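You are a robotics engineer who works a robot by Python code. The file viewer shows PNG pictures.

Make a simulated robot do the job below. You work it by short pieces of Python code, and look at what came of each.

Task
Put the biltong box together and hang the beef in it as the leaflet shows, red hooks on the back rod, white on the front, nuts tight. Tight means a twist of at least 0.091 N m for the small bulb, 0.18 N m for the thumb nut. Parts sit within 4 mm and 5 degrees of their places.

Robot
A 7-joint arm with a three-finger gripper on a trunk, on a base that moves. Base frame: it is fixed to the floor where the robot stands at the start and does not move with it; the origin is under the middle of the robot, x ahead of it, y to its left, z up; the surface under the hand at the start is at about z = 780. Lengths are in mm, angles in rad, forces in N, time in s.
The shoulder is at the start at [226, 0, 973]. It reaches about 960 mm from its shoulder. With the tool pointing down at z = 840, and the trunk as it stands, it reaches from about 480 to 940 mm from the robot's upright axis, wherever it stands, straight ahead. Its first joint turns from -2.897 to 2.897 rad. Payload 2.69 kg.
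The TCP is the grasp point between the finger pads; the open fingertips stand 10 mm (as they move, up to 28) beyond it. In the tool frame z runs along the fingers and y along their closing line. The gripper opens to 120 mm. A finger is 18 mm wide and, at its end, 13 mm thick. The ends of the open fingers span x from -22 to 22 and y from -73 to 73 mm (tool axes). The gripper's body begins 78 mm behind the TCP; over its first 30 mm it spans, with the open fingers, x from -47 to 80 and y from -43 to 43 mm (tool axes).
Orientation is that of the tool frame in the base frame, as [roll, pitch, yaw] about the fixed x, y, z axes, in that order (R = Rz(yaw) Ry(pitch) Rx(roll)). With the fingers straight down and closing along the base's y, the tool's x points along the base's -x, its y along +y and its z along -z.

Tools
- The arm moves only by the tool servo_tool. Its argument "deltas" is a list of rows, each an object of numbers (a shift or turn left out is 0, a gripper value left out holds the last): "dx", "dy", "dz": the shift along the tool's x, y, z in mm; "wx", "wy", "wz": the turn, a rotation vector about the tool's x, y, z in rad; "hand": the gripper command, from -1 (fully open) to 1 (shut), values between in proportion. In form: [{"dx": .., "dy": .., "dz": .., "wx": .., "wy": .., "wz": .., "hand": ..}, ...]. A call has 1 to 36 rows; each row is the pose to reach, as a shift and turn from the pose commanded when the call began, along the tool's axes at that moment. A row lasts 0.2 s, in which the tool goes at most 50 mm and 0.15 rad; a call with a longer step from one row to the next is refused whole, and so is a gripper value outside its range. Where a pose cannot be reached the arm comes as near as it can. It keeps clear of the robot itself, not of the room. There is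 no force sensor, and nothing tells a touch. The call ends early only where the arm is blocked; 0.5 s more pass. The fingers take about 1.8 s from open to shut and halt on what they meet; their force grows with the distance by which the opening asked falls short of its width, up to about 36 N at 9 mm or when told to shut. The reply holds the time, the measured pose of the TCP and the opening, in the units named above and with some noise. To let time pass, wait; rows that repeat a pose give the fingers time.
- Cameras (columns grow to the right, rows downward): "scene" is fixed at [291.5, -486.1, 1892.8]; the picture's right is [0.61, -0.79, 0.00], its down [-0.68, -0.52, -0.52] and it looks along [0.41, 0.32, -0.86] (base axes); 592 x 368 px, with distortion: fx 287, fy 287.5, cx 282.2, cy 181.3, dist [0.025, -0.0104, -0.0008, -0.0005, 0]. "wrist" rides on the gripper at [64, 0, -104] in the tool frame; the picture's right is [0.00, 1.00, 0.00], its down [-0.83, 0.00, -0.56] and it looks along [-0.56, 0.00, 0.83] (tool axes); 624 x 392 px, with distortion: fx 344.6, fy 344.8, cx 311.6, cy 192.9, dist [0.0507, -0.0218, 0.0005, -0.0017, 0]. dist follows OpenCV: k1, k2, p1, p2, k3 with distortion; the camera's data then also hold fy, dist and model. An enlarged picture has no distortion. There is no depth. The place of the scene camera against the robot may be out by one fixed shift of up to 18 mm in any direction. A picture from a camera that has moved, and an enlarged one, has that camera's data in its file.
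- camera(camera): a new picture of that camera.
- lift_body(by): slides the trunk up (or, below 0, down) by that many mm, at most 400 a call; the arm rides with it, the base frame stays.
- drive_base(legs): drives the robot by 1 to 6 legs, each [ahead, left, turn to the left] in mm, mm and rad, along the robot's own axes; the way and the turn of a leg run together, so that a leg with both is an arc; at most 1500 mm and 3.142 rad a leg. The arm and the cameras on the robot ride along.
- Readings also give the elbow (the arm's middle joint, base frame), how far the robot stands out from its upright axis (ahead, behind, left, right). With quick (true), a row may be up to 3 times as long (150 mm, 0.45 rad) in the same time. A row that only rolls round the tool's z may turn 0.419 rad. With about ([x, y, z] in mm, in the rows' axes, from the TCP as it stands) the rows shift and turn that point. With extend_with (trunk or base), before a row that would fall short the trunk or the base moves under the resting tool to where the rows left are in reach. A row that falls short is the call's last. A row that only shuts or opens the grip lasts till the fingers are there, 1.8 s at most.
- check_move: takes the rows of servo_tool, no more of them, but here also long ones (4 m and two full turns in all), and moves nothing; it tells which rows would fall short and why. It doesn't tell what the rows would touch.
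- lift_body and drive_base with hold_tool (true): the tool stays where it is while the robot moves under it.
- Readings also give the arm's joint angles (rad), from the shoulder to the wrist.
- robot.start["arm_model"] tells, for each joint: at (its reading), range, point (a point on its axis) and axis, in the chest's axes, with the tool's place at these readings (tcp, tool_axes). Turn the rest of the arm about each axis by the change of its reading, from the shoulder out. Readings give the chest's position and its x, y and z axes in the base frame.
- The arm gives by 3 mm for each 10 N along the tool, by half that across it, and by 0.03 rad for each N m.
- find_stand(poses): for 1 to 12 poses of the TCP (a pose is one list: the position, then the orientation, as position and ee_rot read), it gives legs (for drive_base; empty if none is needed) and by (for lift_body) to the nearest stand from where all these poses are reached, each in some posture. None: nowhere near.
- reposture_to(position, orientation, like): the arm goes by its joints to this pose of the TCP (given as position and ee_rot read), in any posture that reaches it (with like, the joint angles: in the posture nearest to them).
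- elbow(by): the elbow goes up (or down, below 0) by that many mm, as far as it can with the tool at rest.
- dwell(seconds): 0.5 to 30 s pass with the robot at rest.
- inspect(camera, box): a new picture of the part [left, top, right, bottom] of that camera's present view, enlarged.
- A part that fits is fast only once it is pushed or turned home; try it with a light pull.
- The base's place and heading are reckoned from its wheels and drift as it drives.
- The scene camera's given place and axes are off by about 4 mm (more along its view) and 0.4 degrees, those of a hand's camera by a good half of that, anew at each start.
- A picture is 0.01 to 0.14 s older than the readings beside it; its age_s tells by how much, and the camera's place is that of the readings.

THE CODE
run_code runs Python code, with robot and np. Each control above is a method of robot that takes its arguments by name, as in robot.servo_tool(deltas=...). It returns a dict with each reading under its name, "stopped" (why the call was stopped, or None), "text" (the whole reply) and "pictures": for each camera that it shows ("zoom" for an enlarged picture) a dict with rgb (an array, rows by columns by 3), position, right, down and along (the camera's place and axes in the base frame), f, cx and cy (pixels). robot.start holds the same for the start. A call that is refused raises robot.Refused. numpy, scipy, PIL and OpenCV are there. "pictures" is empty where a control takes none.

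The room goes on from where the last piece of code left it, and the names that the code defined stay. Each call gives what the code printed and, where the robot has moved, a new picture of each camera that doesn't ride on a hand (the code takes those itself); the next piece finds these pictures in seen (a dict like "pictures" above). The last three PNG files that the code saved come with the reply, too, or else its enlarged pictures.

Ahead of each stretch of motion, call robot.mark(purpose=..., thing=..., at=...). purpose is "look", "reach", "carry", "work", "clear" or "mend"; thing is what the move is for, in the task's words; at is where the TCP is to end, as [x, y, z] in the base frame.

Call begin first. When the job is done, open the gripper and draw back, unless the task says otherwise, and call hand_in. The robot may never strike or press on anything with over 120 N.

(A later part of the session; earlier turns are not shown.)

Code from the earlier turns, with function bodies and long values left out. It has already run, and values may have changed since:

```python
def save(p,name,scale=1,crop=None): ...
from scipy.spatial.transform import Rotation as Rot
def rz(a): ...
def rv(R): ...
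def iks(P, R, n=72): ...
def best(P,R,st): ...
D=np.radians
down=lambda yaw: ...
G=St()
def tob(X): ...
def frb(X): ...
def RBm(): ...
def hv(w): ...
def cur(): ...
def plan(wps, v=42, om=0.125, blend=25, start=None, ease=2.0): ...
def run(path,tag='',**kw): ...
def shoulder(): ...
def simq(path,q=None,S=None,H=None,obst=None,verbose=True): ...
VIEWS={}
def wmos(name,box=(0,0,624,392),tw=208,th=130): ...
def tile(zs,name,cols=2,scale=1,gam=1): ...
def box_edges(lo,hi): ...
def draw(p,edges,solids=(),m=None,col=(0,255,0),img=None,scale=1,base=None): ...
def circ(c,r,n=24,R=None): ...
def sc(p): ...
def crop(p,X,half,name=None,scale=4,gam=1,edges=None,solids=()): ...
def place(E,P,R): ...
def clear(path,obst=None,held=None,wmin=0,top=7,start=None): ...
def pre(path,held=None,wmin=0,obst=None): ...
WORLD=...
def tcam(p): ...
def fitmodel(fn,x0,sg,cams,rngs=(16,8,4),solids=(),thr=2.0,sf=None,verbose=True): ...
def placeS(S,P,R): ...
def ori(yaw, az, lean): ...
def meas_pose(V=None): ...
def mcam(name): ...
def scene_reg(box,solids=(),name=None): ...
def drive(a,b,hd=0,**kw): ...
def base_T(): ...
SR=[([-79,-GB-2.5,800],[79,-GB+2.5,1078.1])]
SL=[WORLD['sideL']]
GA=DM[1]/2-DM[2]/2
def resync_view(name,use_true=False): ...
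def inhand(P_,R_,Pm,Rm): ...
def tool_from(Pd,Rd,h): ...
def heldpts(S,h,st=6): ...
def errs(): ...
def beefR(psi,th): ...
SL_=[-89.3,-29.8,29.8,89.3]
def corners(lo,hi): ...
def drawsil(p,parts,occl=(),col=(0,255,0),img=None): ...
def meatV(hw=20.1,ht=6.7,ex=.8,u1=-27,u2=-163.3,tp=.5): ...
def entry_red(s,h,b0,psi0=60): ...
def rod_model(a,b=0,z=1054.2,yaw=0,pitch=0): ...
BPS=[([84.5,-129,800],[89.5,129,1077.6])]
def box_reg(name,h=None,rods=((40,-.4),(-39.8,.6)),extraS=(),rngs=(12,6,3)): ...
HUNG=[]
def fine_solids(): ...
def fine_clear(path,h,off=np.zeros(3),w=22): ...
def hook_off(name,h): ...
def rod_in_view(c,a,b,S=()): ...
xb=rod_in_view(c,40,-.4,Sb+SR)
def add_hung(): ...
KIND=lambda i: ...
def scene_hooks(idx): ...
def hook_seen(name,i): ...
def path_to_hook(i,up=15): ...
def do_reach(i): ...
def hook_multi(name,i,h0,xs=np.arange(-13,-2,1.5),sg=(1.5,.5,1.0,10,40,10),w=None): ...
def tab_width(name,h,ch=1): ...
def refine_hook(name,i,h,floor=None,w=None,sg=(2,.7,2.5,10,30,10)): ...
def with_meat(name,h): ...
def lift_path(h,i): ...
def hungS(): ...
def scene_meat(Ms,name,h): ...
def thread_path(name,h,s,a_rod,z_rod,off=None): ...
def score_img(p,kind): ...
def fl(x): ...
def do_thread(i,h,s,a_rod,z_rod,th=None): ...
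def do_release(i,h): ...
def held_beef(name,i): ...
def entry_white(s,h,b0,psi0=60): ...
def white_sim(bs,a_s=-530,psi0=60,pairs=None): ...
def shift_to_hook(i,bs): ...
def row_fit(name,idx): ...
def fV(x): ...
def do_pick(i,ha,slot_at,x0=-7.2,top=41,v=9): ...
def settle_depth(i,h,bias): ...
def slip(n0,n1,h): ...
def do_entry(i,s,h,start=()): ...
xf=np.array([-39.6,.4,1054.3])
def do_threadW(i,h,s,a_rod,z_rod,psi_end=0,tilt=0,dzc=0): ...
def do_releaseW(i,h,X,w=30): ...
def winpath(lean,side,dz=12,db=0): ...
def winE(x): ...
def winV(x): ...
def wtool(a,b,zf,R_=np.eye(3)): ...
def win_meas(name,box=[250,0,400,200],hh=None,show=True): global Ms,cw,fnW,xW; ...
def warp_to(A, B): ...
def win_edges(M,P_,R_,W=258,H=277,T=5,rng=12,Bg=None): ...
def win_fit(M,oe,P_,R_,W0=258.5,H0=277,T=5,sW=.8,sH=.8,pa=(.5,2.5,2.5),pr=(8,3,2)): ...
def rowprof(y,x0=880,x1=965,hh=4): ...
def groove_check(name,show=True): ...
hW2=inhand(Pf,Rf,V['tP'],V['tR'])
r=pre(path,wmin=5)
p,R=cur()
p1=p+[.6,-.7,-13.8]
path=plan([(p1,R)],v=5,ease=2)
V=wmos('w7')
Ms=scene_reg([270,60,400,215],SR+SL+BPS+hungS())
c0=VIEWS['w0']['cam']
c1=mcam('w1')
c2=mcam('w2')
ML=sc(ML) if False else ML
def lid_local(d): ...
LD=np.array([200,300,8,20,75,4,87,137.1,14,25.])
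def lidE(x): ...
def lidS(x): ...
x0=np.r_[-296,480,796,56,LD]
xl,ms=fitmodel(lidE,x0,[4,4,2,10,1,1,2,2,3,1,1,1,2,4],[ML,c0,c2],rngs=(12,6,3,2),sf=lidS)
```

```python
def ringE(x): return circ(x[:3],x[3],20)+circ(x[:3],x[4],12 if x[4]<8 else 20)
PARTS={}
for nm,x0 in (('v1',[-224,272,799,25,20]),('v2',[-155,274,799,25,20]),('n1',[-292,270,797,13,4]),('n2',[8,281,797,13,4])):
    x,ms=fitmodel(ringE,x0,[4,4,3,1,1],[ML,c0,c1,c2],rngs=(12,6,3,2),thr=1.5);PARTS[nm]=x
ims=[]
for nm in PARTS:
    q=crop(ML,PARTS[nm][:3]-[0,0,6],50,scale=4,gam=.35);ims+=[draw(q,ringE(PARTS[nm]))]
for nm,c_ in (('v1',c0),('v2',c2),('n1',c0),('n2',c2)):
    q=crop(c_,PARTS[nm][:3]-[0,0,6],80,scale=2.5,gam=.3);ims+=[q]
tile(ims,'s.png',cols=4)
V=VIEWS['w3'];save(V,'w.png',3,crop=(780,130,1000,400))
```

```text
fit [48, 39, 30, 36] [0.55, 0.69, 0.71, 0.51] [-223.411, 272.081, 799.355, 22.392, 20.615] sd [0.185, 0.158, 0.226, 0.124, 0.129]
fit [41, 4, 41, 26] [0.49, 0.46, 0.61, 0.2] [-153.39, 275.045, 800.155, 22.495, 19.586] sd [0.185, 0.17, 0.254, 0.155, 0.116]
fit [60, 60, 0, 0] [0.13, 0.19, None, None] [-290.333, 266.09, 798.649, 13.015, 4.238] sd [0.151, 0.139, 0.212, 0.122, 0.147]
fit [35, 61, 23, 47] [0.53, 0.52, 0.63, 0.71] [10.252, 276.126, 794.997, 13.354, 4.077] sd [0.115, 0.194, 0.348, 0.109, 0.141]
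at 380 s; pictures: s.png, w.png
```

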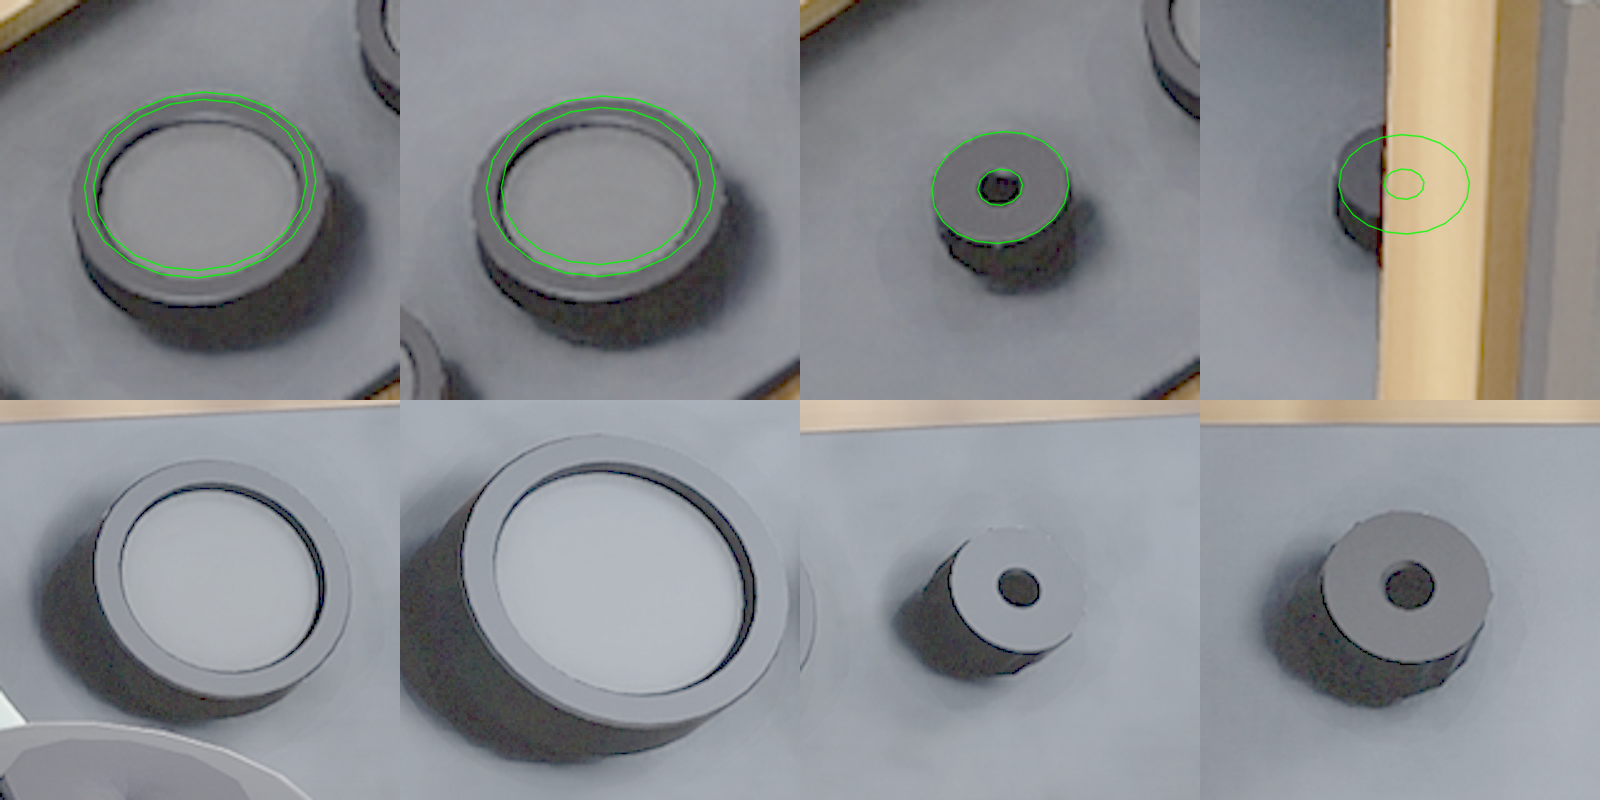

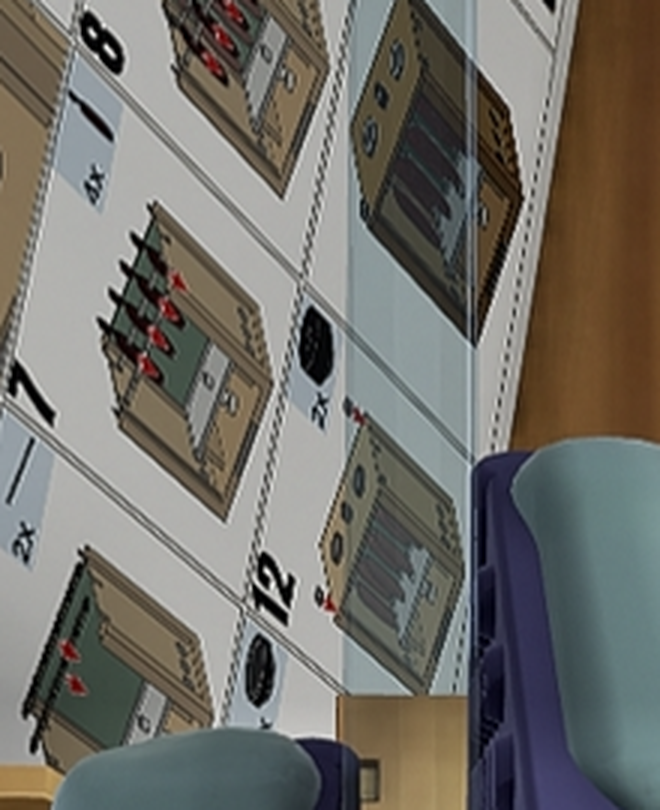

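```python
print(type(globals().get('rel')))
p,R=cur()
def seq(yaw,bs):
    Ry_=down(D(yaw));Rl=rz(.056)@Ry_;A=np.array
    return [(A([-200,bs-100,1130.]),ori(yaw,90,20)),(A([-296,476,900.]),Rl),(A([-296,476,828.]),Rl),(A([-296,476,900.]),Rl),(A([-230,330,1150.]),Ry_),(A([0,0,1150.]),Ry_),(A([0,0,1118.]),Ry_),(A([0,0,1160.]),Ry_),(A([-170,220,1160.]),Ry_),(A([-226,270,820.]),Ry_),(A([-190,230,1150.]),Ry_),(A([0,-75,1150.]),Ry_),(A([0,-75,1118.]),Ry_),(A([-170,220,1160.]),Ry_),(A([-290,266,818.]),Ry_),(A([-170,220,1160.]),Ry_),(A([-87,137,1120.]),Ry_)]
for bs in (100,150,200,250,300):
  for yaw in (90,):
    S=np.array([-758.8+226,bs,1033.]);p0=np.array([-100,60,1130.])+[0,bs-393.6,0]
    pth=plan(seq(yaw,bs),start=(p0,R),v=40,om=.12)
    print(bs,yaw,end=' ');simq(pth,G.q,S,np.eye(3))
```

```text
<class 'list'>
100 90 sim: rows 109 maxerr 0.0 0.000 forearm axis clear 73 FL row 0 margins [0.9, 0.0, 1.11, 0.08, 1.19, 0.0, 1.48] q [-1.04, 2.09, 1.18, 1.6, 1.0, 1.89, 0.81] E [-351.  347. 1225.]
150 90 sim: rows 108 maxerr 0.0 0.000 forearm axis clear 79 FL row 0 margins [0.9, 0.0, 1.1, 0.01, 1.22, 0.0, 1.63] q [-0.93, 2.09, 1.17, 1.61, 1.01, 1.89, 0.69] E [-324.  376. 1223.]
200 90 sim: rows 107 maxerr 7.5 0.028 forearm axis clear 96 FL row 0 margins [0.93, 0.0, 1.04, 0.0, 1.26, 0.0, 1.78] q [-0.81, 2.09, 1.18, 1.59, 1.01, 1.9, 0.59] E [-298.  399. 1223.]
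250 90 sim: rows 106 maxerr 11.7 0.043 forearm axis clear 119 FL row 0 margins [0.98, 0.0, 0.97, 0.0, 1.3, 0.0, 1.95] q [-0.69, 2.11, 1.22, 1.56, 1.0, 1.88, 0.51] E [-278.  417. 1229.]
300 90 sim: rows 105 maxerr 12.1 0.039 forearm axis clear 147 FL row 0 margins [1.06, 0.0, 0.0, 0.0, 1.33, 0.0, 2.06] q [-0.55, 2.12, 1.26, 1.5, 1.01, 1.87, 0.44] E [-259.  430. 1231.]
at 380 s; pictures: none, as the robot has not moved
```

```python
def simseq(W,q,bs,start,verbose=True,a=-758.8):
    pth=plan(W,start=start,v=40,om=.12);return simq(pth,q,np.array([a+226,bs,1033.]),np.eye(3),verbose=verbose)
p,R=cur();Ph=np.array([-190,430,1060.]);Rh=down(D(90))
o=simseq([(p-R[:,2]*35,R),(np.array([-150,200,1140.]),ori(90,90,25)),(Ph,Rh)],G.q,393.6,(p,R));print(type(o),o if not isinstance(o,(list,tuple)) else len(o))
```

```text
sim: rows 14 maxerr 0.0 0.000 forearm axis clear 125 FL row 0 margins [1.72, 0.39, 1.55, 0.51, 1.48, 0.0, 2.52] q [-1.15, 1.78, 0.93, 2.05, 1.05, 2.01, 0.48] E [-364.  699. 1127.]
<class 'list'> 14
at 380 s; pictures: none, as the robot has not moved
```

```python
print(o[-1])
def lastq(o):
    e=o[-1]
    if isinstance(e,np.ndarray) and e.shape==(7,): return e
    return [x for x in e if isinstance(x,np.ndarray) and x.shape==(7,)][0]
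qh=lastq(o);A_=np.array
for bs in (30,-30,-70,-110):
    q=qh
    for b_ in np.linspace(393.6,bs,14): q=lastq(simq([(Ph,Rh,0)]*2,q,A_([-532.8,b_,1033.]),np.eye(3),verbose=False))
    print('---',bs,q);Ry_=down(D(90));Rl=rz(.056)@Ry_
    segs={'lid pick':[(A_([-296,476,900.]),Rl),(A_([-296,476,828.]),Rl)],'lid':[(A_([-296,476,900.]),Rl),(A_([-230,330,1150.]),Ry_),(A_([0,0,1150.]),Ry_),(A_([0,0,1118.]),Ry_)],
     'vent':[(A_([0,0,1160.]),Ry_),(A_([-170,220,1160.]),Ry_),(A_([-226,270,820.]),Ry_),(A_([-190,230,1150.]),Ry_),(A_([0,-75,1150.]),Ry_),(A_([0,-75,1118.]),Ry_)],
     'n1':[(A_([-170,220,1160.]),Ry_),(A_([-290,266,818.]),Ry_),(A_([-170,220,1160.]),Ry_),(A_([-87,137,1120.]),Ry_)],
     'n2':[(A_([-20,281,1160.]),Ry_),(A_([9,281,818.]),Ry_)],'BR':[(A_([-20,281,1160.]),Ry_),(A_([87,-137,1140.]),Ry_),(A_([87,-137,1120.]),Ry_)]}
    st=(Ph,Rh)
    for k,W in segs.items(): print(k,end=' ');q=lastq(simseq(W,q,bs,st));st=W[-1]
```

```text
(array([-1.1,  1.8,  0.9,  2.1,  1. ,  2. ,  0.5]), np.float64(0.012347601996496546), np.float64(0.00013304704183619986), array([-363.7,  699.1, 1127.3]), array([-190. ,  430. , 1295.4]), (np.float64(320.6286251117715), 'rack'), array([1.7, 0.4, 1.6, 0.5, 1.8, 0. , 2.5]))
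--- 30 [-1.6  1.8  1.2  1.4  1.4  2.   1.6]
lid pick sim: rows 9 maxerr 0.0 0.000 forearm axis clear 316 rack row 2 margins [0.9, 0.36, 1.17, 0.78, 1.22, 0.01, 1.3] q [-1.96, 1.46, 1.4, 1.79, 1.65, 1.76, 1.7] E [-637.  375.  998.]
lid sim: rows 23 maxerr 0.0 0.000 forearm axis clear 186 FL row 22 margins [0.9, 0.0, 1.17, 0.78, 1.23, 0.0, 1.3] q [-0.69, 2.13, 1.39, 1.26, 1.07, 1.88, 0.86] E [-277.  196. 1228.]
vent sim: rows 37 maxerr 0.0 0.000 forearm axis clear 160 FL row 15 margins [1.11, 0.0, 1.08, 0.37, 1.36, 0.0, 1.87] q [-0.52, 2.12, 1.41, 1.22, 1.08, 1.88, 0.75] E [-253.  151. 1227.]
n1 sim: rows 32 maxerr 0.0 0.000 forearm axis clear 183 FL row 0 margins [0.93, 0.03, 1.12, 0.21, 1.35, 0.0, 1.86] q [-1.17, 2.1, 1.2, 1.56, 1.02, 1.89, 0.98] E [-383.  298. 1224.]
n2 sim: rows 15 maxerr 0.0 0.000 forearm axis clear 31 rack row 14 margins [1.7, 0.04, 0.92, 0.95, 1.41, 0.0, 1.53] q [-1.13, 1.68, 1.65, 1.39, 1.45, 1.51, 1.31] E [-348.  339. 1070.]
BR sim: rows 22 maxerr 0.0 0.000 forearm axis clear 32 rack row 0 margins [1.72, 0.02, 0.84, 0.31, 1.42, 0.0, 1.52] q [0.02, 2.08, 1.71, 0.43, 1.22, 1.97, 1.08] E [-217.  -12. 1204.]
--- -30 [-1.6  1.8  1.2  1.2  1.4  2.   1.8]
lid pick sim: rows 9 maxerr 0.0 0.000 forearm axis clear 316 rack row 2 margins [0.96, 0.34, 1.17, 1.0, 1.2, 0.01, 1.14] q [-1.9, 1.48, 1.4, 1.57, 1.67, 1.74, 1.87] E [-617.  321. 1006.]
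lid sim: rows 23 maxerr 0.0 0.000 forearm axis clear 193 FL row 22 margins [0.96, 0.0, 1.17, 0.99, 1.21, 0.0, 1.14] q [-0.8, 2.13, 1.39, 1.26, 1.07, 1.88, 0.98] E [-298.  163. 1228.]
vent sim: rows 37 maxerr 0.0 0.000 forearm axis clear 160 FL row 15 margins [1.06, 0.0, 1.06, 0.5, 1.36, 0.0, 1.69] q [-0.66, 2.13, 1.39, 1.26, 1.07, 1.88, 0.84] E [-272.  128. 1228.]
n1 sim: rows 32 maxerr 0.1 0.000 forearm axis clear 192 FL row 21 margins [0.89, 0.03, 1.09, 0.35, 1.34, 0.0, 1.67] q [-1.25, 2.09, 1.23, 1.5, 1.04, 1.9, 1.14] E [-404.  250. 1222.]
n2 sim: rows 15 maxerr 0.1 0.000 forearm axis clear 31 rack row 14 margins [1.62, 0.03, 0.87, 0.75, 1.46, 0.0, 1.33] q [-1.14, 1.7, 1.7, 1.25, 1.41, 1.49, 1.48] E [-352.  280. 1076.]
BR sim: rows 22 maxerr 0.1 0.000 forearm axis clear 32 rack row 0 margins [1.71, 0.0, 0.88, 0.54, 1.47, 0.0, 1.32] q [-0.18, 2.1, 1.65, 0.63, 1.18, 1.95, 1.07] E [-219.   -8. 1211.]
--- -70 [-1.5  1.9  1.2  1.   1.5  2.   2. ]
lid pick sim: rows 9 maxerr 0.0 0.000 forearm axis clear 316 rack row 2 margins [1.01, 0.33, 1.16, 1.03, 1.19, 0.02, 1.02] q [-1.85, 1.5, 1.4, 1.4, 1.68, 1.72, 1.98] E [-599.  285. 1012.]
lid sim: rows 23 maxerr 0.0 0.000 forearm axis clear 199 FL row 22 margins [1.01, 0.0, 1.16, 1.14, 1.2, 0.0, 1.02] q [-0.87, 2.13, 1.4, 1.25, 1.07, 1.88, 1.06] E [-310.  138. 1228.]
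vent sim: rows 37 maxerr 0.0 0.000 forearm axis clear 160 FL row 15 margins [1.05, 0.0, 1.05, 0.6, 1.37, 0.0, 1.57] q [-0.74, 2.13, 1.39, 1.27, 1.07, 1.88, 0.91] E [-286.  108. 1229.]
n1 sim: rows 32 maxerr 0.0 0.000 forearm axis clear 192 FL row 21 margins [0.87, 0.03, 1.08, 0.46, 1.35, 0.0, 1.55] q [-1.28, 2.09, 1.26, 1.44, 1.07, 1.91, 1.24] E [-413.  215. 1221.]
n2 sim: rows 15 maxerr 0.0 0.000 forearm axis clear 31 rack row 14 margins [1.59, 0.02, 0.78, 0.54, 1.54, 0.0, 1.15] q [-1.13, 1.74, 1.78, 1.13, 1.32, 1.45, 1.6] E [-348.  237. 1087.]
BR sim: rows 22 maxerr 0.1 0.000 forearm axis clear 32 rack row 0 margins [1.72, 0.0, 0.79, 0.48, 1.55, 0.0, 1.13] q [-0.28, 2.11, 1.65, 0.69, 1.16, 1.93, 1.11] E [-224.  -18. 1215.]
--- -110 [-1.4  1.9  1.3  0.8  1.5  2.   2.1]
lid pick sim: rows 9 maxerr 0.0 0.000 forearm axis clear 308 FL row 0 margins [1.08, 0.3, 1.16, 0.79, 1.18, 0.03, 0.87] q [-1.78, 1.52, 1.41, 1.21, 1.68, 1.7, 2.1] E [-574.  249. 1019.]
lid sim: rows 23 maxerr 0.1 0.000 forearm axis clear 206 FL row 22 margins [1.08, 0.0, 1.15, 1.11, 1.19, 0.0, 0.9] q [-0.92, 2.13, 1.42, 1.22, 1.08, 1.88, 1.15] E [-321.  109. 1228.]
vent sim: rows 37 maxerr 0.0 0.000 forearm axis clear 160 FL row 15 margins [1.05, 0.0, 1.03, 0.71, 1.37, 0.0, 1.44] q [-0.81, 2.13, 1.4, 1.26, 1.07, 1.88, 0.99] E [-299.   85. 1229.]
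n1 sim: rows 32 maxerr 0.0 0.000 forearm axis clear 192 FL row 21 margins [0.88, 0.03, 1.06, 0.57, 1.35, 0.0, 1.44] q [-1.31, 2.09, 1.29, 1.37, 1.09, 1.91, 1.35] E [-419.  179. 1219.]
n2 sim: rows 15 maxerr 28.5 0.105 forearm axis clear 0 rack row 13 margins [1.57, 0.0, 0.54, 0.0, 1.38, 0.0, 0.8] q [-0.64, 1.6, 1.66, 0.03, 1.48, 1.7, 2.18] E [-224.   78. 1040.]
BR sim: rows 22 maxerr 28.5 0.105 forearm axis clear 0 rack row 0 margins [2.02, 0.0, 0.54, 0.0, 1.38, 0.0, 0.8] q [-0.36, 2.12, 1.65, 0.72, 1.14, 1.92, 1.16] E [-231.  -34. 1217.]
at 380 s; pictures: none, as the robot has not moved
```

```python
p,R=cur();Ph=A_([-200,430,1050.]);Rh=down(D(90))
W=[(p+[0,14,46],R,18),(A_([-150,210,1150.]),ori(90,90,28),40),(Ph,Rh,50)]
path=[(p+[0,0,1.5],R,hv(16))]*3+plan(W,start=(p+[0,0,1.5],R,16),v=36,blend=14,ease=3)
print([round(x[2],2) for x in path]);r=pre(path,wmin=16);assert 'every row' in r['text']
```

```text
Traceback (most recent call last):
  File "code215", line 3, in <module>
    path=[(p+[0,0,1.5],R,hv(16))]*3+plan(W,start=(p+[0,0,1.5],R,16),v=36,blend=14,ease=3)
                                    ~~~~^^^^^^^^^^^^^^^^^^^^^^^^^^^^^^^^^^^^^^^^^^^^^^^^^
ValueError: too many values to unpack (expected 2)
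at 380 s; pictures: none, as the robot has not moved
```

```python
h0=G.h;G.h=hv(16)
path=[(p+[0,0,1.5],R,hv(16))]*2+plan(W,start=(p+[0,0,1.5],R),v=36,blend=14,ease=3);G.h=h0
print([round(x[2],2) for x in path]);r=pre(path,wmin=14);assert 'every row' in r['text']
```

```text
[0.73, 0.73, 0.73, 0.72, 0.69, 0.62, 0.56, 0.5, 0.43, 0.37, 0.32, 0.3, 0.27, 0.25, 0.23, 0.2, 0.18, 0.17, 0.17]
sim: rows 19 maxerr 0.0 0.000 forearm axis clear 118 FL row 0 margins [1.7, 0.42, 1.54, 0.46, 1.47, 0.0, 2.55] q [-1.16, 1.75, 0.92, 2.1, 1.05, 2.01, 0.45] E [-367.  703. 1117.]
clear: ['fing/window 4.4@0', 'knuck/window 6.4@0', 'body/window 6.8@0', 'body/studF 9.1@0', 'fing/studF 10.3@8', 'knuck/tab6 12.3@0', 'knuck/rodF 14.2@0']
check: every row is in reach
at 380 s; pictures: scene
```

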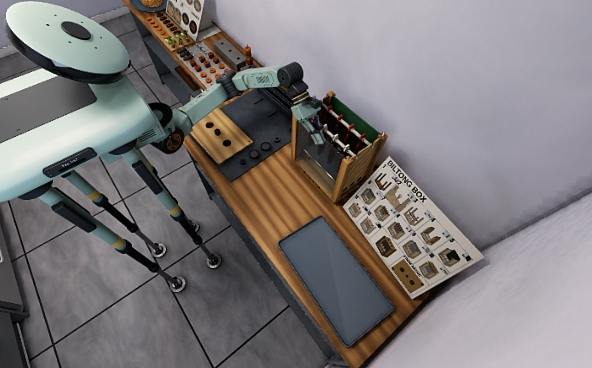

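```python
W=[(p+[0,14,52],R,18),(A_([-165,200,1155.]),ori(90,90,28),40),(Ph,Rh,50)]
h0=G.h;G.h=hv(16);path=[(p,R,hv(16))]+plan(W,v=36,blend=14,ease=3);G.h=h0
r=pre(path,wmin=14);assert 'every row' in r['text']
robot.mark(purpose='clear',thing='clear window',at=frb(Ph).tolist())
assert run(path,'clear');V=wmos('l0');save(V,'w.png',.7)
Ms=scene_reg([270,60,400,215],SR+SL+BPS+hungS());save(Ms,'s.png',.9)
```

```text
sim: rows 19 maxerr 0.0 0.000 forearm axis clear 116 FL row 0 margins [1.7, 0.41, 1.53, 0.46, 1.47, 0.0, 2.55] q [-1.16, 1.75, 0.92, 2.1, 1.05, 2.01, 0.45] E [-367.  703. 1117.]
clear: ['fing/window 4.4@0', 'body/window 6.3@0', 'knuck/window 6.4@0', 'body/studF 8.8@0', 'knuck/tab6 12.3@0', 'knuck/rodF 13.6@0', 'body/tab7 14.5@0']
check: every row is in reach
clear t=384.6 tcp(box) [-201.3  430.6 1052.6] err [-1.3  0.6  2.6] rerr(mrad) [-5.   4.6 -1.9] w=49.7 q=[-1.28, 1.91, 1.0, 2.1, 0.96, 1.85, 0.57] E [-408.  702. 1171.] chestz 1038 stop=None
reg n=472 med=0.27 in=0.89 x=[ 0.2 -0.2 -0.  -0.1 -0.1  0.4] sd=[0.5 0.5 0.5 0.5 0.4 0.5]
 scene shift px [-0.2  0.1]
at 385 s; pictures: scene, w.png, s.png
```

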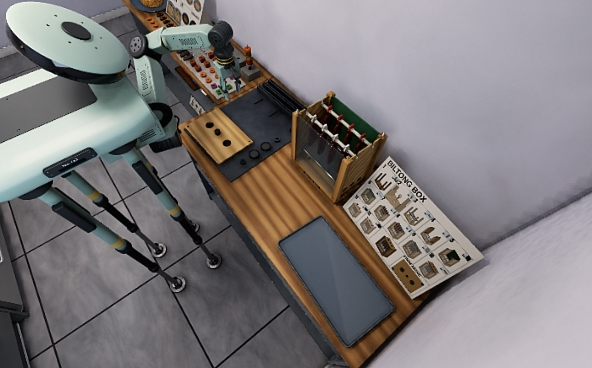

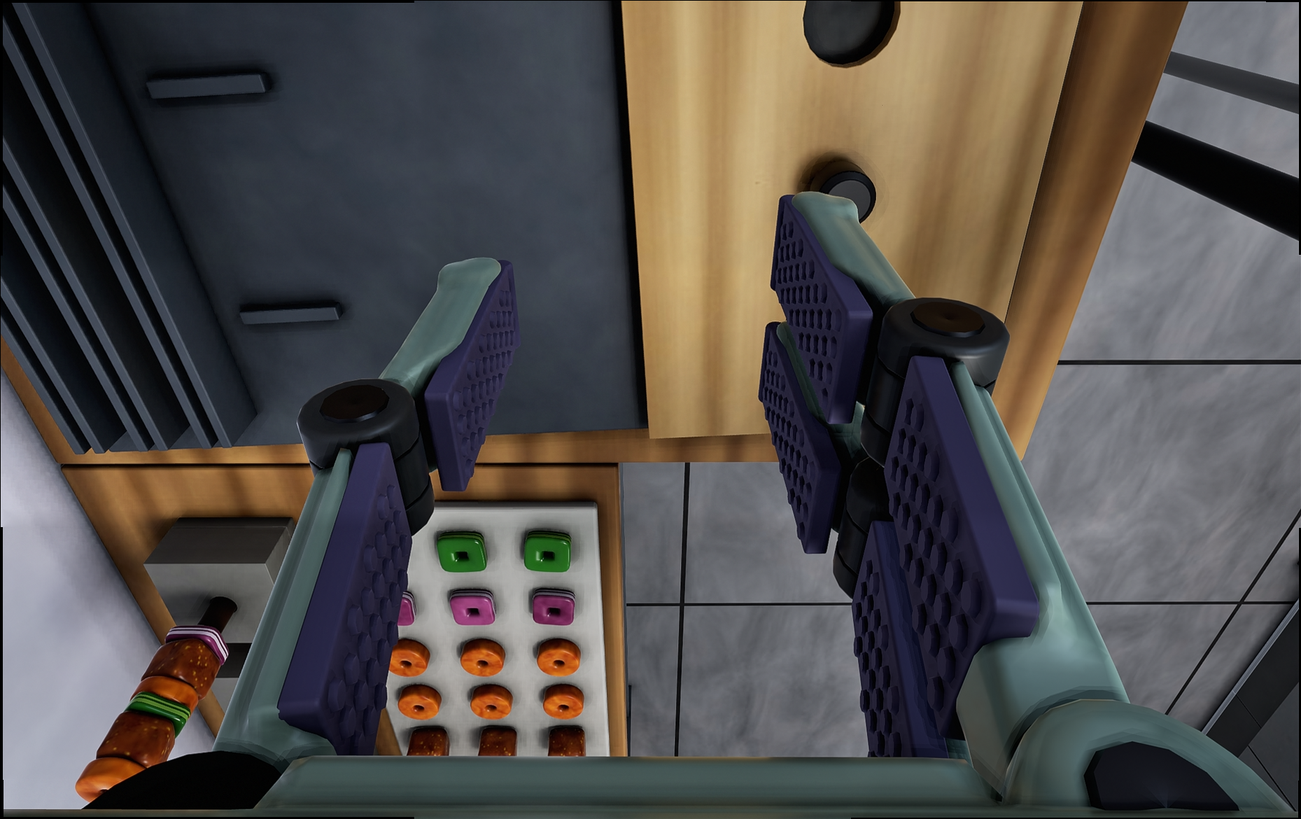

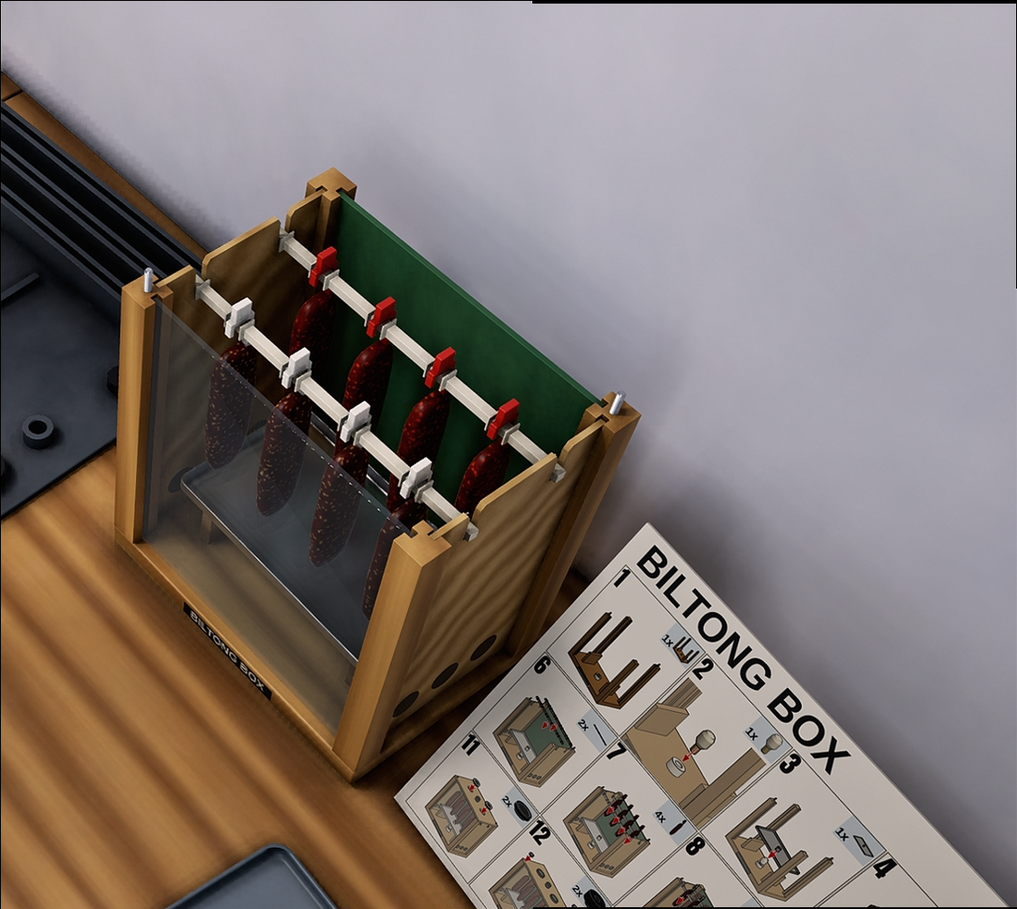

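```python
SCB=Ms
print(np.round(HUNG,1).tolist())
parts=[]
for k,(a_,b_) in enumerate(HUNG):
    s=SL_[int(np.argmin(np.abs(np.array(SL_)-b_)))];P_=A_([40 if k<4 else -40,s,1058.7]);R_=beefR(0,90) if k>=4 else None
    parts+=[corners([P_[0]-6.85,s-2.4,1062],[P_[0]+6.85,s+2.4,1075.3])]
    parts+=[meatV()@beefR(0,90).T+P_]
save(drawsil(crop(Ms,[0,0,1010],200,scale=3.2,gam=.7),parts[0::2]+parts[9::2]),'s.png')
```

```text
[[41.0, -88.8], [39.8, -30.4], [39.9, 28.5], [40.5, 90.7], [-40.4, -88.7], [-39.4, -30.1], [-39.4, 29.7], [-40.4, 88.7]]
at 385 s; pictures: s.png
```

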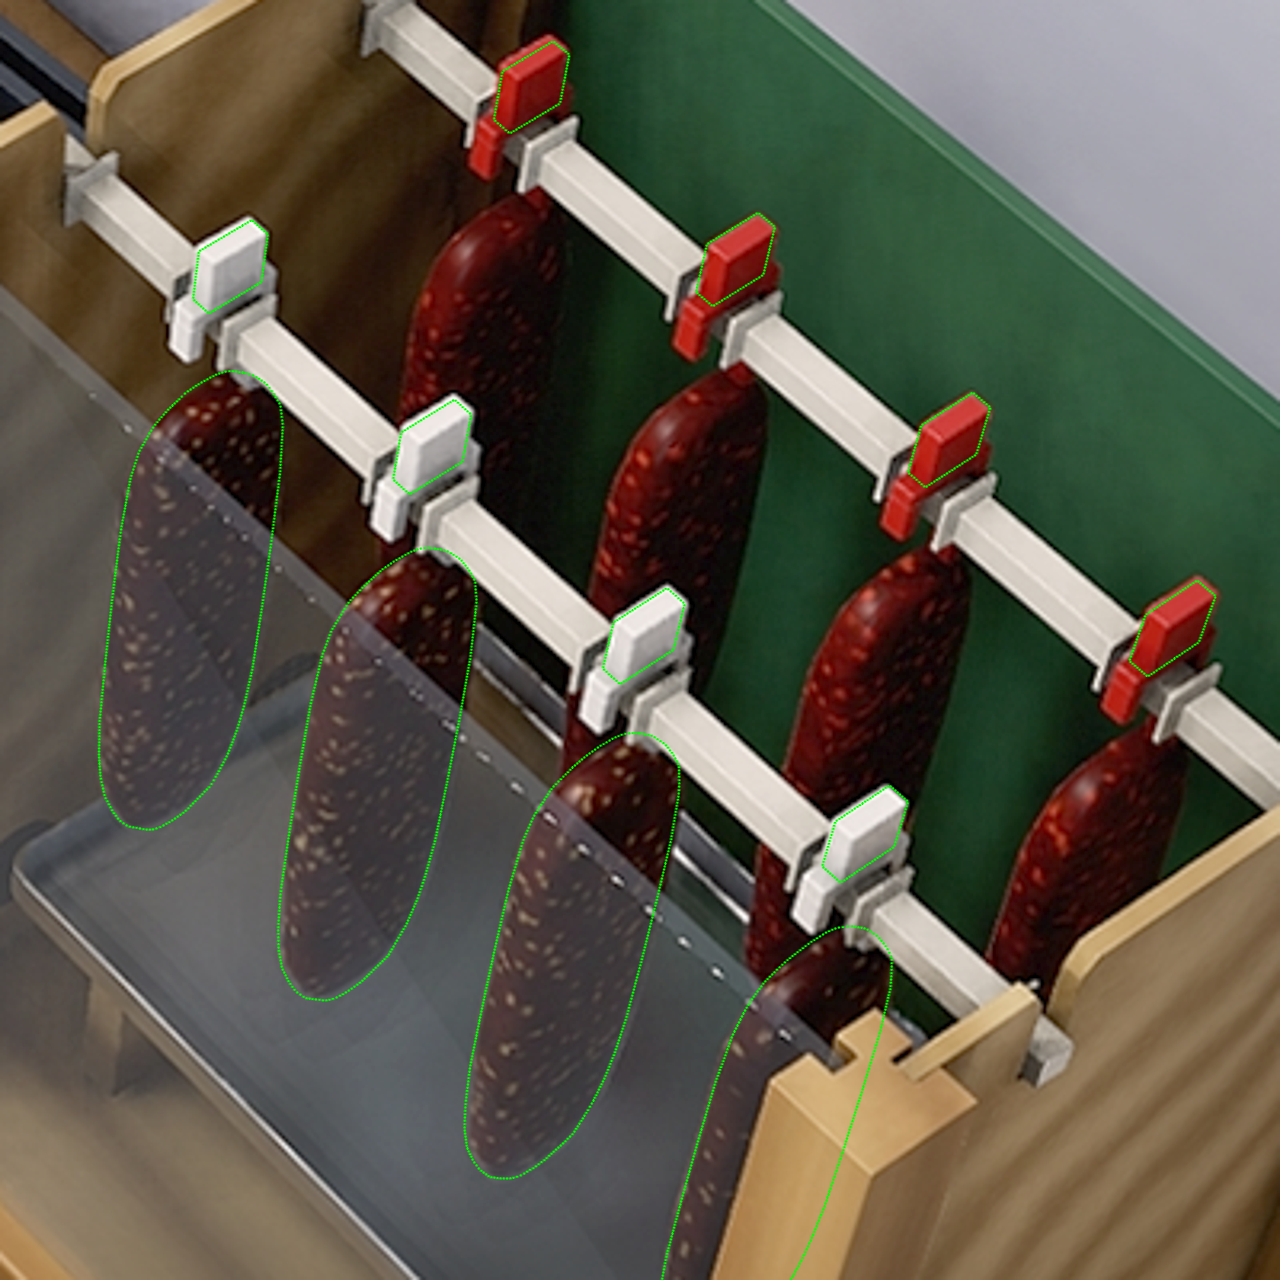

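```python
def lid_in(c,x0,sg=(6,6,3,12),rngs=(30,14,6,3)):
    d=xl[4:];fE=lambda x:lidE(np.r_[x,d]);fS=lambda x:lidS(np.r_[x,d])
    x,ms=fitmodel(fE,x0,sg,[c],rngs=rngs,sf=fS);return x
xl[4:]=[200,300,9,21.1,75,4.3,87,137.1,13.8,25.4]
xa=lid_in(mcam('l0'),xl[:4])
robot.mark(purpose='reach',thing='lid',at=frb(A_([-296.5,476.6,828.])).tolist())
r=drive(-757.5,-20,hold_tool=True);print(r['stopped']);V=wmos('l1');xa1=lid_in(mcam('l1'),xa);print(errs())
save(draw(mcam('l1'),lidE(np.r_[xa1,xl[4:]]),lidS(np.r_[xa1,xl[4:]])),'w.png',.7)
```

```text
fit [196] [0.44] [-295.547, 477.12, 797.665, 57.325] sd [0.065, 0.171, 0.197, 0.849]
drive t=393.2 tcp(box) [-196.9  426.4 1053.9] err [ 3.1 -3.6  3.9] rerr(mrad) [ 2.   1.6 -4.9] w=49.7 q=[-1.6, 1.8, 1.16, 1.31, 1.44, 2.02, 1.78] E [-505.  324. 1128.] chestz 1040 stop=None
 stand [-755.2  -22. ] hd 0.01 leg [  -1.3 -411.9    0. ]
None
fit [201] [0.4] [-292.516, 473.295, 798.327, 54.497] sd [0.063, 0.155, 0.194, 0.84]
(array([ 3.1, -3.6,  3.9]), array([ 2. ,  1.6, -4.9]))
at 393 s; pictures: scene, w.png
```

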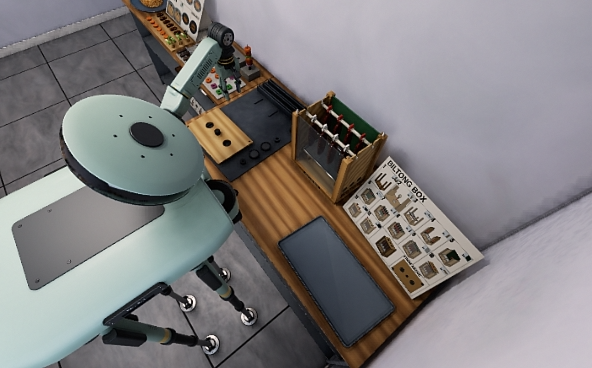

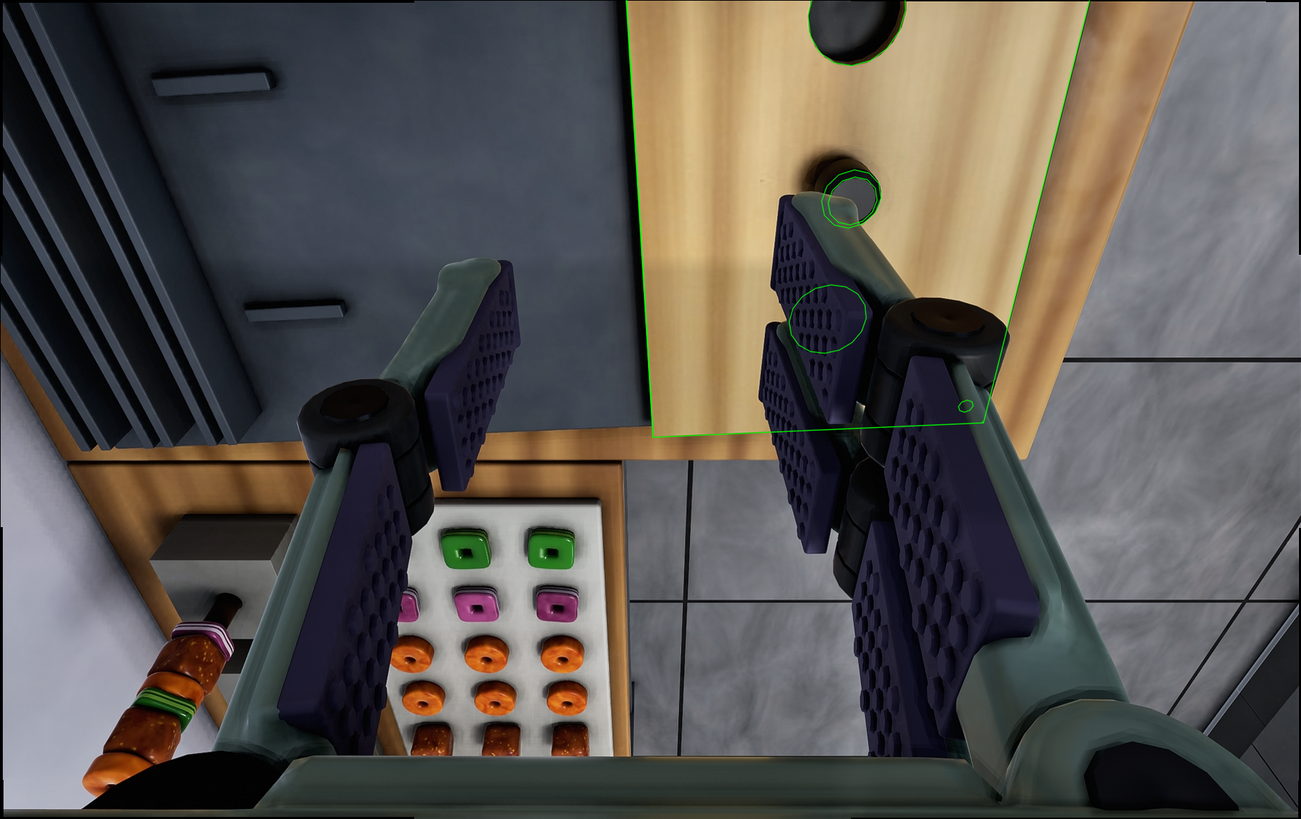

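```python
dl=np.r_[xl[:2]-xa1[:2],0];G.BO=G.BO-RBm()@dl
resync_view('l1');G.cP=G.cP-[0,0,1.0];xa1=lid_in(mcam('l1'),xl[:4]);print(cur()[0],tob(base_T()[0]))
WORLD['lid']=([-100,-150,-9],[100,150,0],rz(.0557),xl[:3].copy())
Rg=rz(.0557)@down(D(90));g=A_([xl[0],xl[1],xl[2]+28+3.5-1.5])
W=[(g+[0,0,60],Rg,48),(g,Rg,46)]
path=plan(W,v=34,blend=20,ease=3);r=pre(path,wmin=46);assert 'every row' in r['text']
assert run(path,'reach');V=wmos('l2');xa2=lid_in(mcam('l2'),xl[:4],rngs=(40,20,8,4));Pm,Rm=meas_pose(V);print('lid in tool',inhand(xa2[:3],rz(xa2[3]/1000),Pm,Rm)[0])
save(draw(mcam('l2'),lidE(np.r_[xa2,xl[4:]]),lidS(np.r_[xa2,xl[4:]])),'w.png',.7)
```

```text
fit [201] [0.4] [-296.544, 476.567, 798.33, 54.492] sd [0.063, 0.156, 0.194, 0.84]
[-200.3  429.3 1052.6] [-759.2  -18.7   -5.4]
sim: rows 11 maxerr 0.0 0.000 forearm axis clear 317 rack row 3 margins [0.95, 0.37, 1.18, 0.95, 1.18, 0.0, 1.16] q [-1.91, 1.46, 1.39, 1.61, 1.68, 1.76, 1.84] E [-621.  330. 1000.]
clear: ['fing/lid 2.9@10', 'fing/table 17.8@10', 'knuck/lid 47.9@10', 'knuck/table 62.8@10']
check: every row is in reach
reach t=396.6 tcp(box) [-296.2  477.5  830.3] err [0.3 0.9 2.4] rerr(mrad) [ 1.3 -5.5 -1.6] w=46.1 q=[-1.93, 1.61, 1.53, 1.61, 1.53, 1.61, 1.84] E [-630.  329. 1050.] chestz 1040 stop=None
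fit [241] [0.5] [-296.212, 477.139, 798.399, 56.76] sd [0.029, 0.055, 0.041, 0.682]
lid in tool [-0.2  0.6 31.2]
at 397 s; pictures: scene, w.png
```

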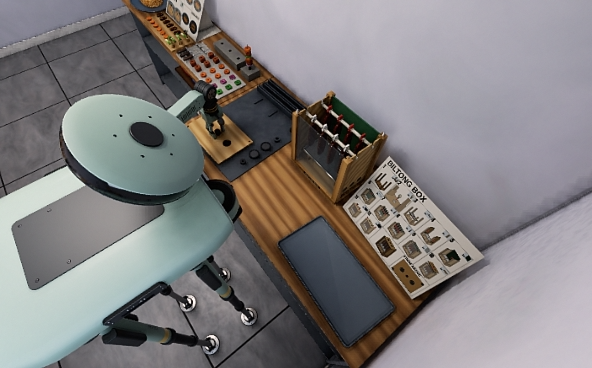

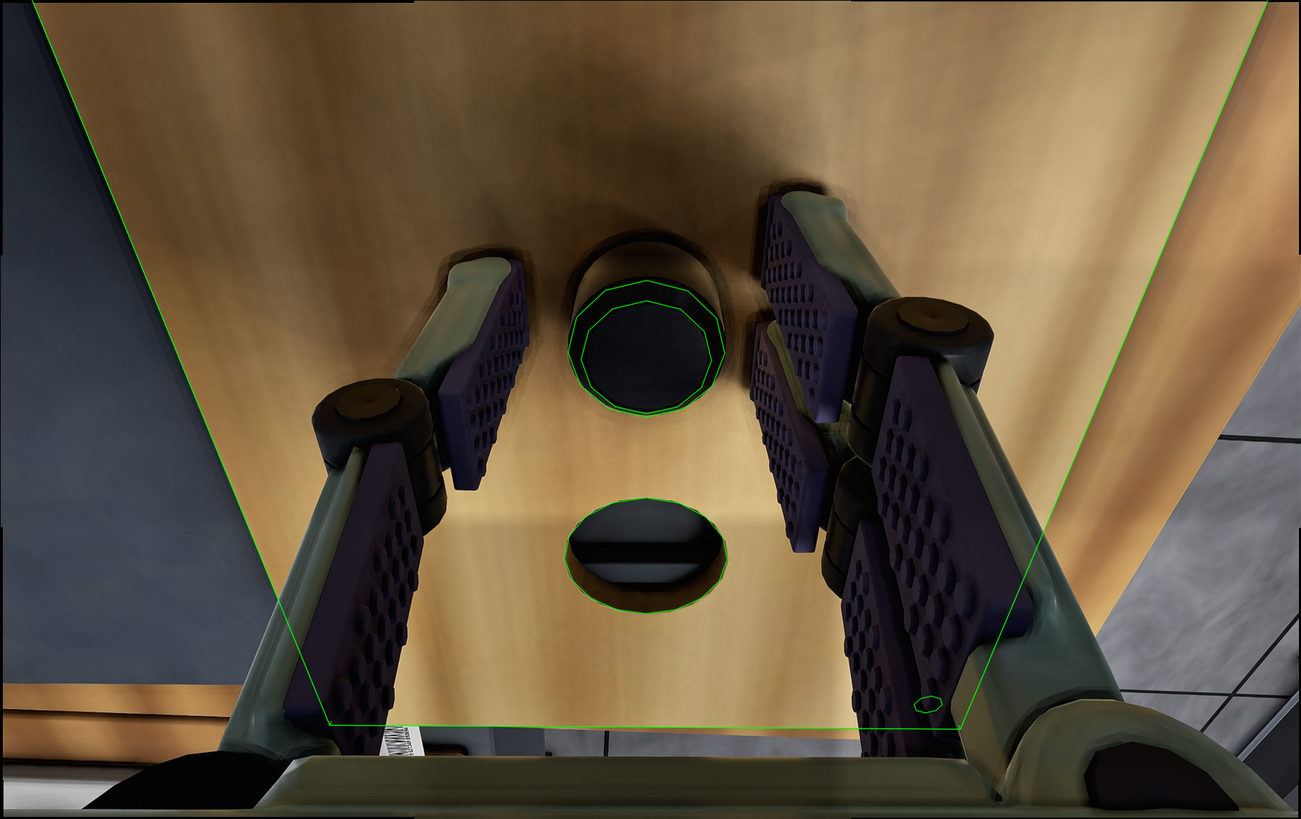

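```python
p,R=cur();assert run([(p,R,1.0)],'grasp');V=wmos('l3')
def lid_hand(name,h0,rngs=(16,8,4,3),show=False):
    ct=tcam(VIEWS[name]);d=xl[4:];E0,S0=lid_local(d)
    pz=lambda x:(h0[0]+x[:3],Rot.from_rotvec(np.array(x[3:6])/1000).as_matrix()@h0[1])
    x,ms=fitmodel(lambda x:place(E0,*pz(x)),np.zeros(6),[2,2,2,15,15,20],[ct],rngs=rngs,sf=lambda x:placeS(S0,*pz(x)))
    h=pz(x);print('lid in tool',h[0],rv(h[1]@down(D(90)))*1000)
    if show: save(draw(ct,place(E0,*h),placeS(S0,*h)),'w.png',.7)
    return h
Pm,Rm=meas_pose(V);hL=lid_hand('l3',inhand(xa2[:3],rz(xa2[3]/1000),Pm,Rm),show=True)
LIDP=heldpts(lid_local(xl[4:])[1],hL,st=8);WORLD.pop('lid')
def ltool(a,b,zb,yaw=0): return tool_from(A_([a,b,zb+9.]),rz(yaw),hL)
W=[(p+[0,0,45],R),ltool(-262,400,1000,.04),ltool(-205,290,1122,.02),ltool(-40,50,1128),ltool(0,0,1108)]
path=plan(W,v=32,blend=22,ease=3.5);r=pre(path,held=LIDP,wmin=26)
o=simq(path,G.q,shoulder(),np.eye(3),verbose=False);Sh=shoulder();dm=[]
for (P_,R_,_),e in zip(path,o):
    X=LIDP@R_.T+P_;pts=np.vstack([np.linspace(Sh,e[3],12),np.linspace(e[3],e[4],12)]);dm.append(np.min(np.linalg.norm(X[:,None]-pts[None],axis=2)))
print('lid to arm axes',np.round(dm))
```

```text
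grasp t=397.6 tcp(box) [-296.4  477.4  830.3] err [0.1 0.8 2.4] rerr(mrad) [ 1.2 -3.5 -3.6] w=27.5 q=[-1.93, 1.61, 1.53, 1.61, 1.53, 1.61, 1.84] E [-630.  329. 1050.] chestz 1040 stop=None
fit [212] [0.21] [0.025, -0.337, -0.091, 0.172, 0.445, 0.74] sd [0.059, 0.048, 0.043, 0.678, 0.435, 0.654]
lid in tool [-0.3 -0.  31.1] [-2.5  1.9 -3.5]
sim: rows 28 maxerr 0.0 0.000 forearm axis clear 206 FL row 27 margins [0.93, 0.0, 1.04, 0.94, 1.34, 0.03, 1.17] q [-0.74, 2.15, 1.37, 1.18, 1.08, 1.94, 0.98] E [-291.  158. 1237.]
clear: ['held/table 5.8@0', 'held/studF 8.4@27', 'held/studB 8.4@27', 'fing/table 18.4@0', 'held/FL 25.8@13', 'held/BL 27.6@27', 'held/FR 27.6@27']
check: would fall short: row 13, 14, 15, 16, 17, 18, 19, 20, 21, 22, 23, 24, 25, 26, 27, 28 (row 13: the arm would meet the robot's body; short by 16.0 mm and 0.0 rad; another posture of the arm reaches the last pose; with extend_with the robot looks for a place from which the rows are in reach)
lid to arm axes [261. 259. 255. 250. 245. 239. 233. 227. 221. 216. 211. 207. 202. 197. 194. 197. 199. 199. 197. 196. 193. 191. 188. 187. 190. 192. 193. 193.]
at 398 s; pictures: scene, w.png
```

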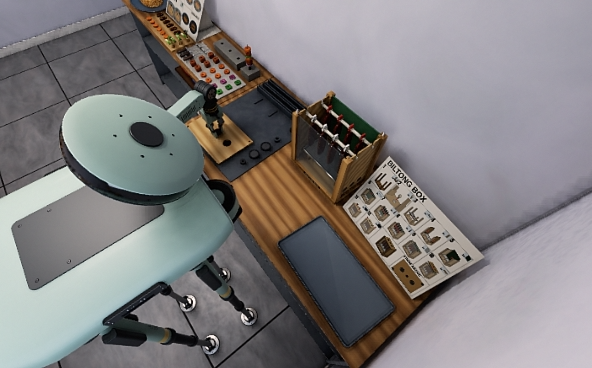

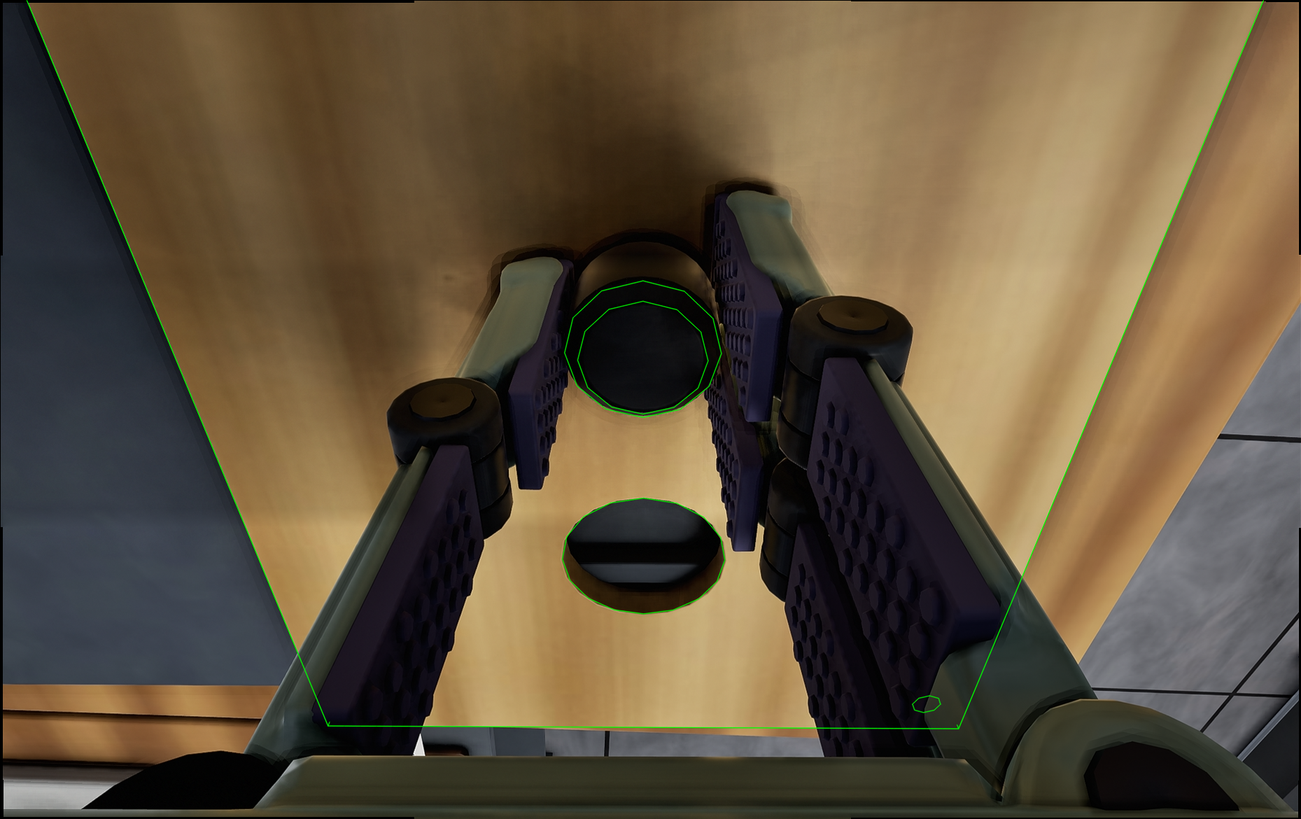

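```python
for mid in ([(-190,450,930),(-70,350,1124),(-20,70,1126)],[(-150,440,940),(-20,345,1124),(0,70,1126)],[(-220,440,950),(-130,340,1124),(-30,60,1126)]):
    W=[(p+[0,0,45],R),ltool(*mid[0],.04),ltool(*mid[1],.02),ltool(*mid[2]),ltool(0,0,1108)]
    path=plan(W,v=32,blend=22,ease=3.5);print(mid,len(path));r=pre(path,held=LIDP,wmin=26)
```

```text
[(-190, 450, 930), (-70, 350, 1124), (-20, 70, 1126)] 29
sim: rows 29 maxerr 0.0 0.000 forearm axis clear 208 FL row 28 margins [0.93, 0.0, 1.04, 0.77, 1.34, 0.0, 1.17] q [-0.75, 2.16, 1.38, 1.18, 1.07, 1.93, 0.99] E [-292.  157. 1240.]
clear: ['held/table 5.8@0', 'held/studF 8.4@28', 'held/studB 8.4@28', 'fing/table 18.4@0', 'held/FL 27.6@28', 'held/BL 27.6@28', 'held/FR 27.6@28']
check: every row is in reach
[(-150, 440, 940), (-20, 345, 1124), (0, 70, 1126)] 30
sim: rows 30 maxerr 0.3 0.002 forearm axis clear 209 FL row 29 margins [0.93, 0.0, 0.63, 0.31, 1.34, 0.0, 1.0] q [-0.75, 2.16, 1.39, 1.18, 1.06, 1.93, 0.99] E [-293.  157. 1241.]
clear: ['held/table 5.8@0', 'held/studF 8.4@29', 'held/studB 8.4@29', 'fing/table 18.4@0', 'held/FL 27.6@29', 'held/BL 27.6@29', 'held/FR 27.6@29']
check: would fall short: row 17 (row 17: joint 2, 6 at its end (1 is at the shoulder); short by 3.0 mm and 0.0 rad; another posture of the arm reaches the last pose; with extend_with the robot looks for a place from which the rows are in reach)
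[(-220, 440, 950), (-130, 340, 1124), (-30, 60, 1126)] 28
sim: rows 28 maxerr 0.0 0.000 forearm axis clear 207 FL row 27 margins [0.93, 0.0, 1.04, 0.95, 1.34, 0.0, 1.17] q [-0.75, 2.15, 1.37, 1.18, 1.07, 1.94, 0.98] E [-292.  158. 1239.]
clear: ['held/table 5.8@0', 'held/studF 8.4@27', 'held/studB 8.4@27', 'fing/table 18.4@0', 'held/FL 27.6@27', 'held/BL 27.6@27', 'held/FR 27.6@27']
check: would fall short: row 13, 14, 15, 16, 17, 18, 19, 20, 21, 22, 23, 24, 25, 26, 27 (row 13: the arm would meet the robot's body; short by 12.0 mm and 0.0 rad; another posture of the arm reaches the last pose; with extend_with the robot looks for a place from which the rows are in reach)
at 398 s; pictures: scene
```

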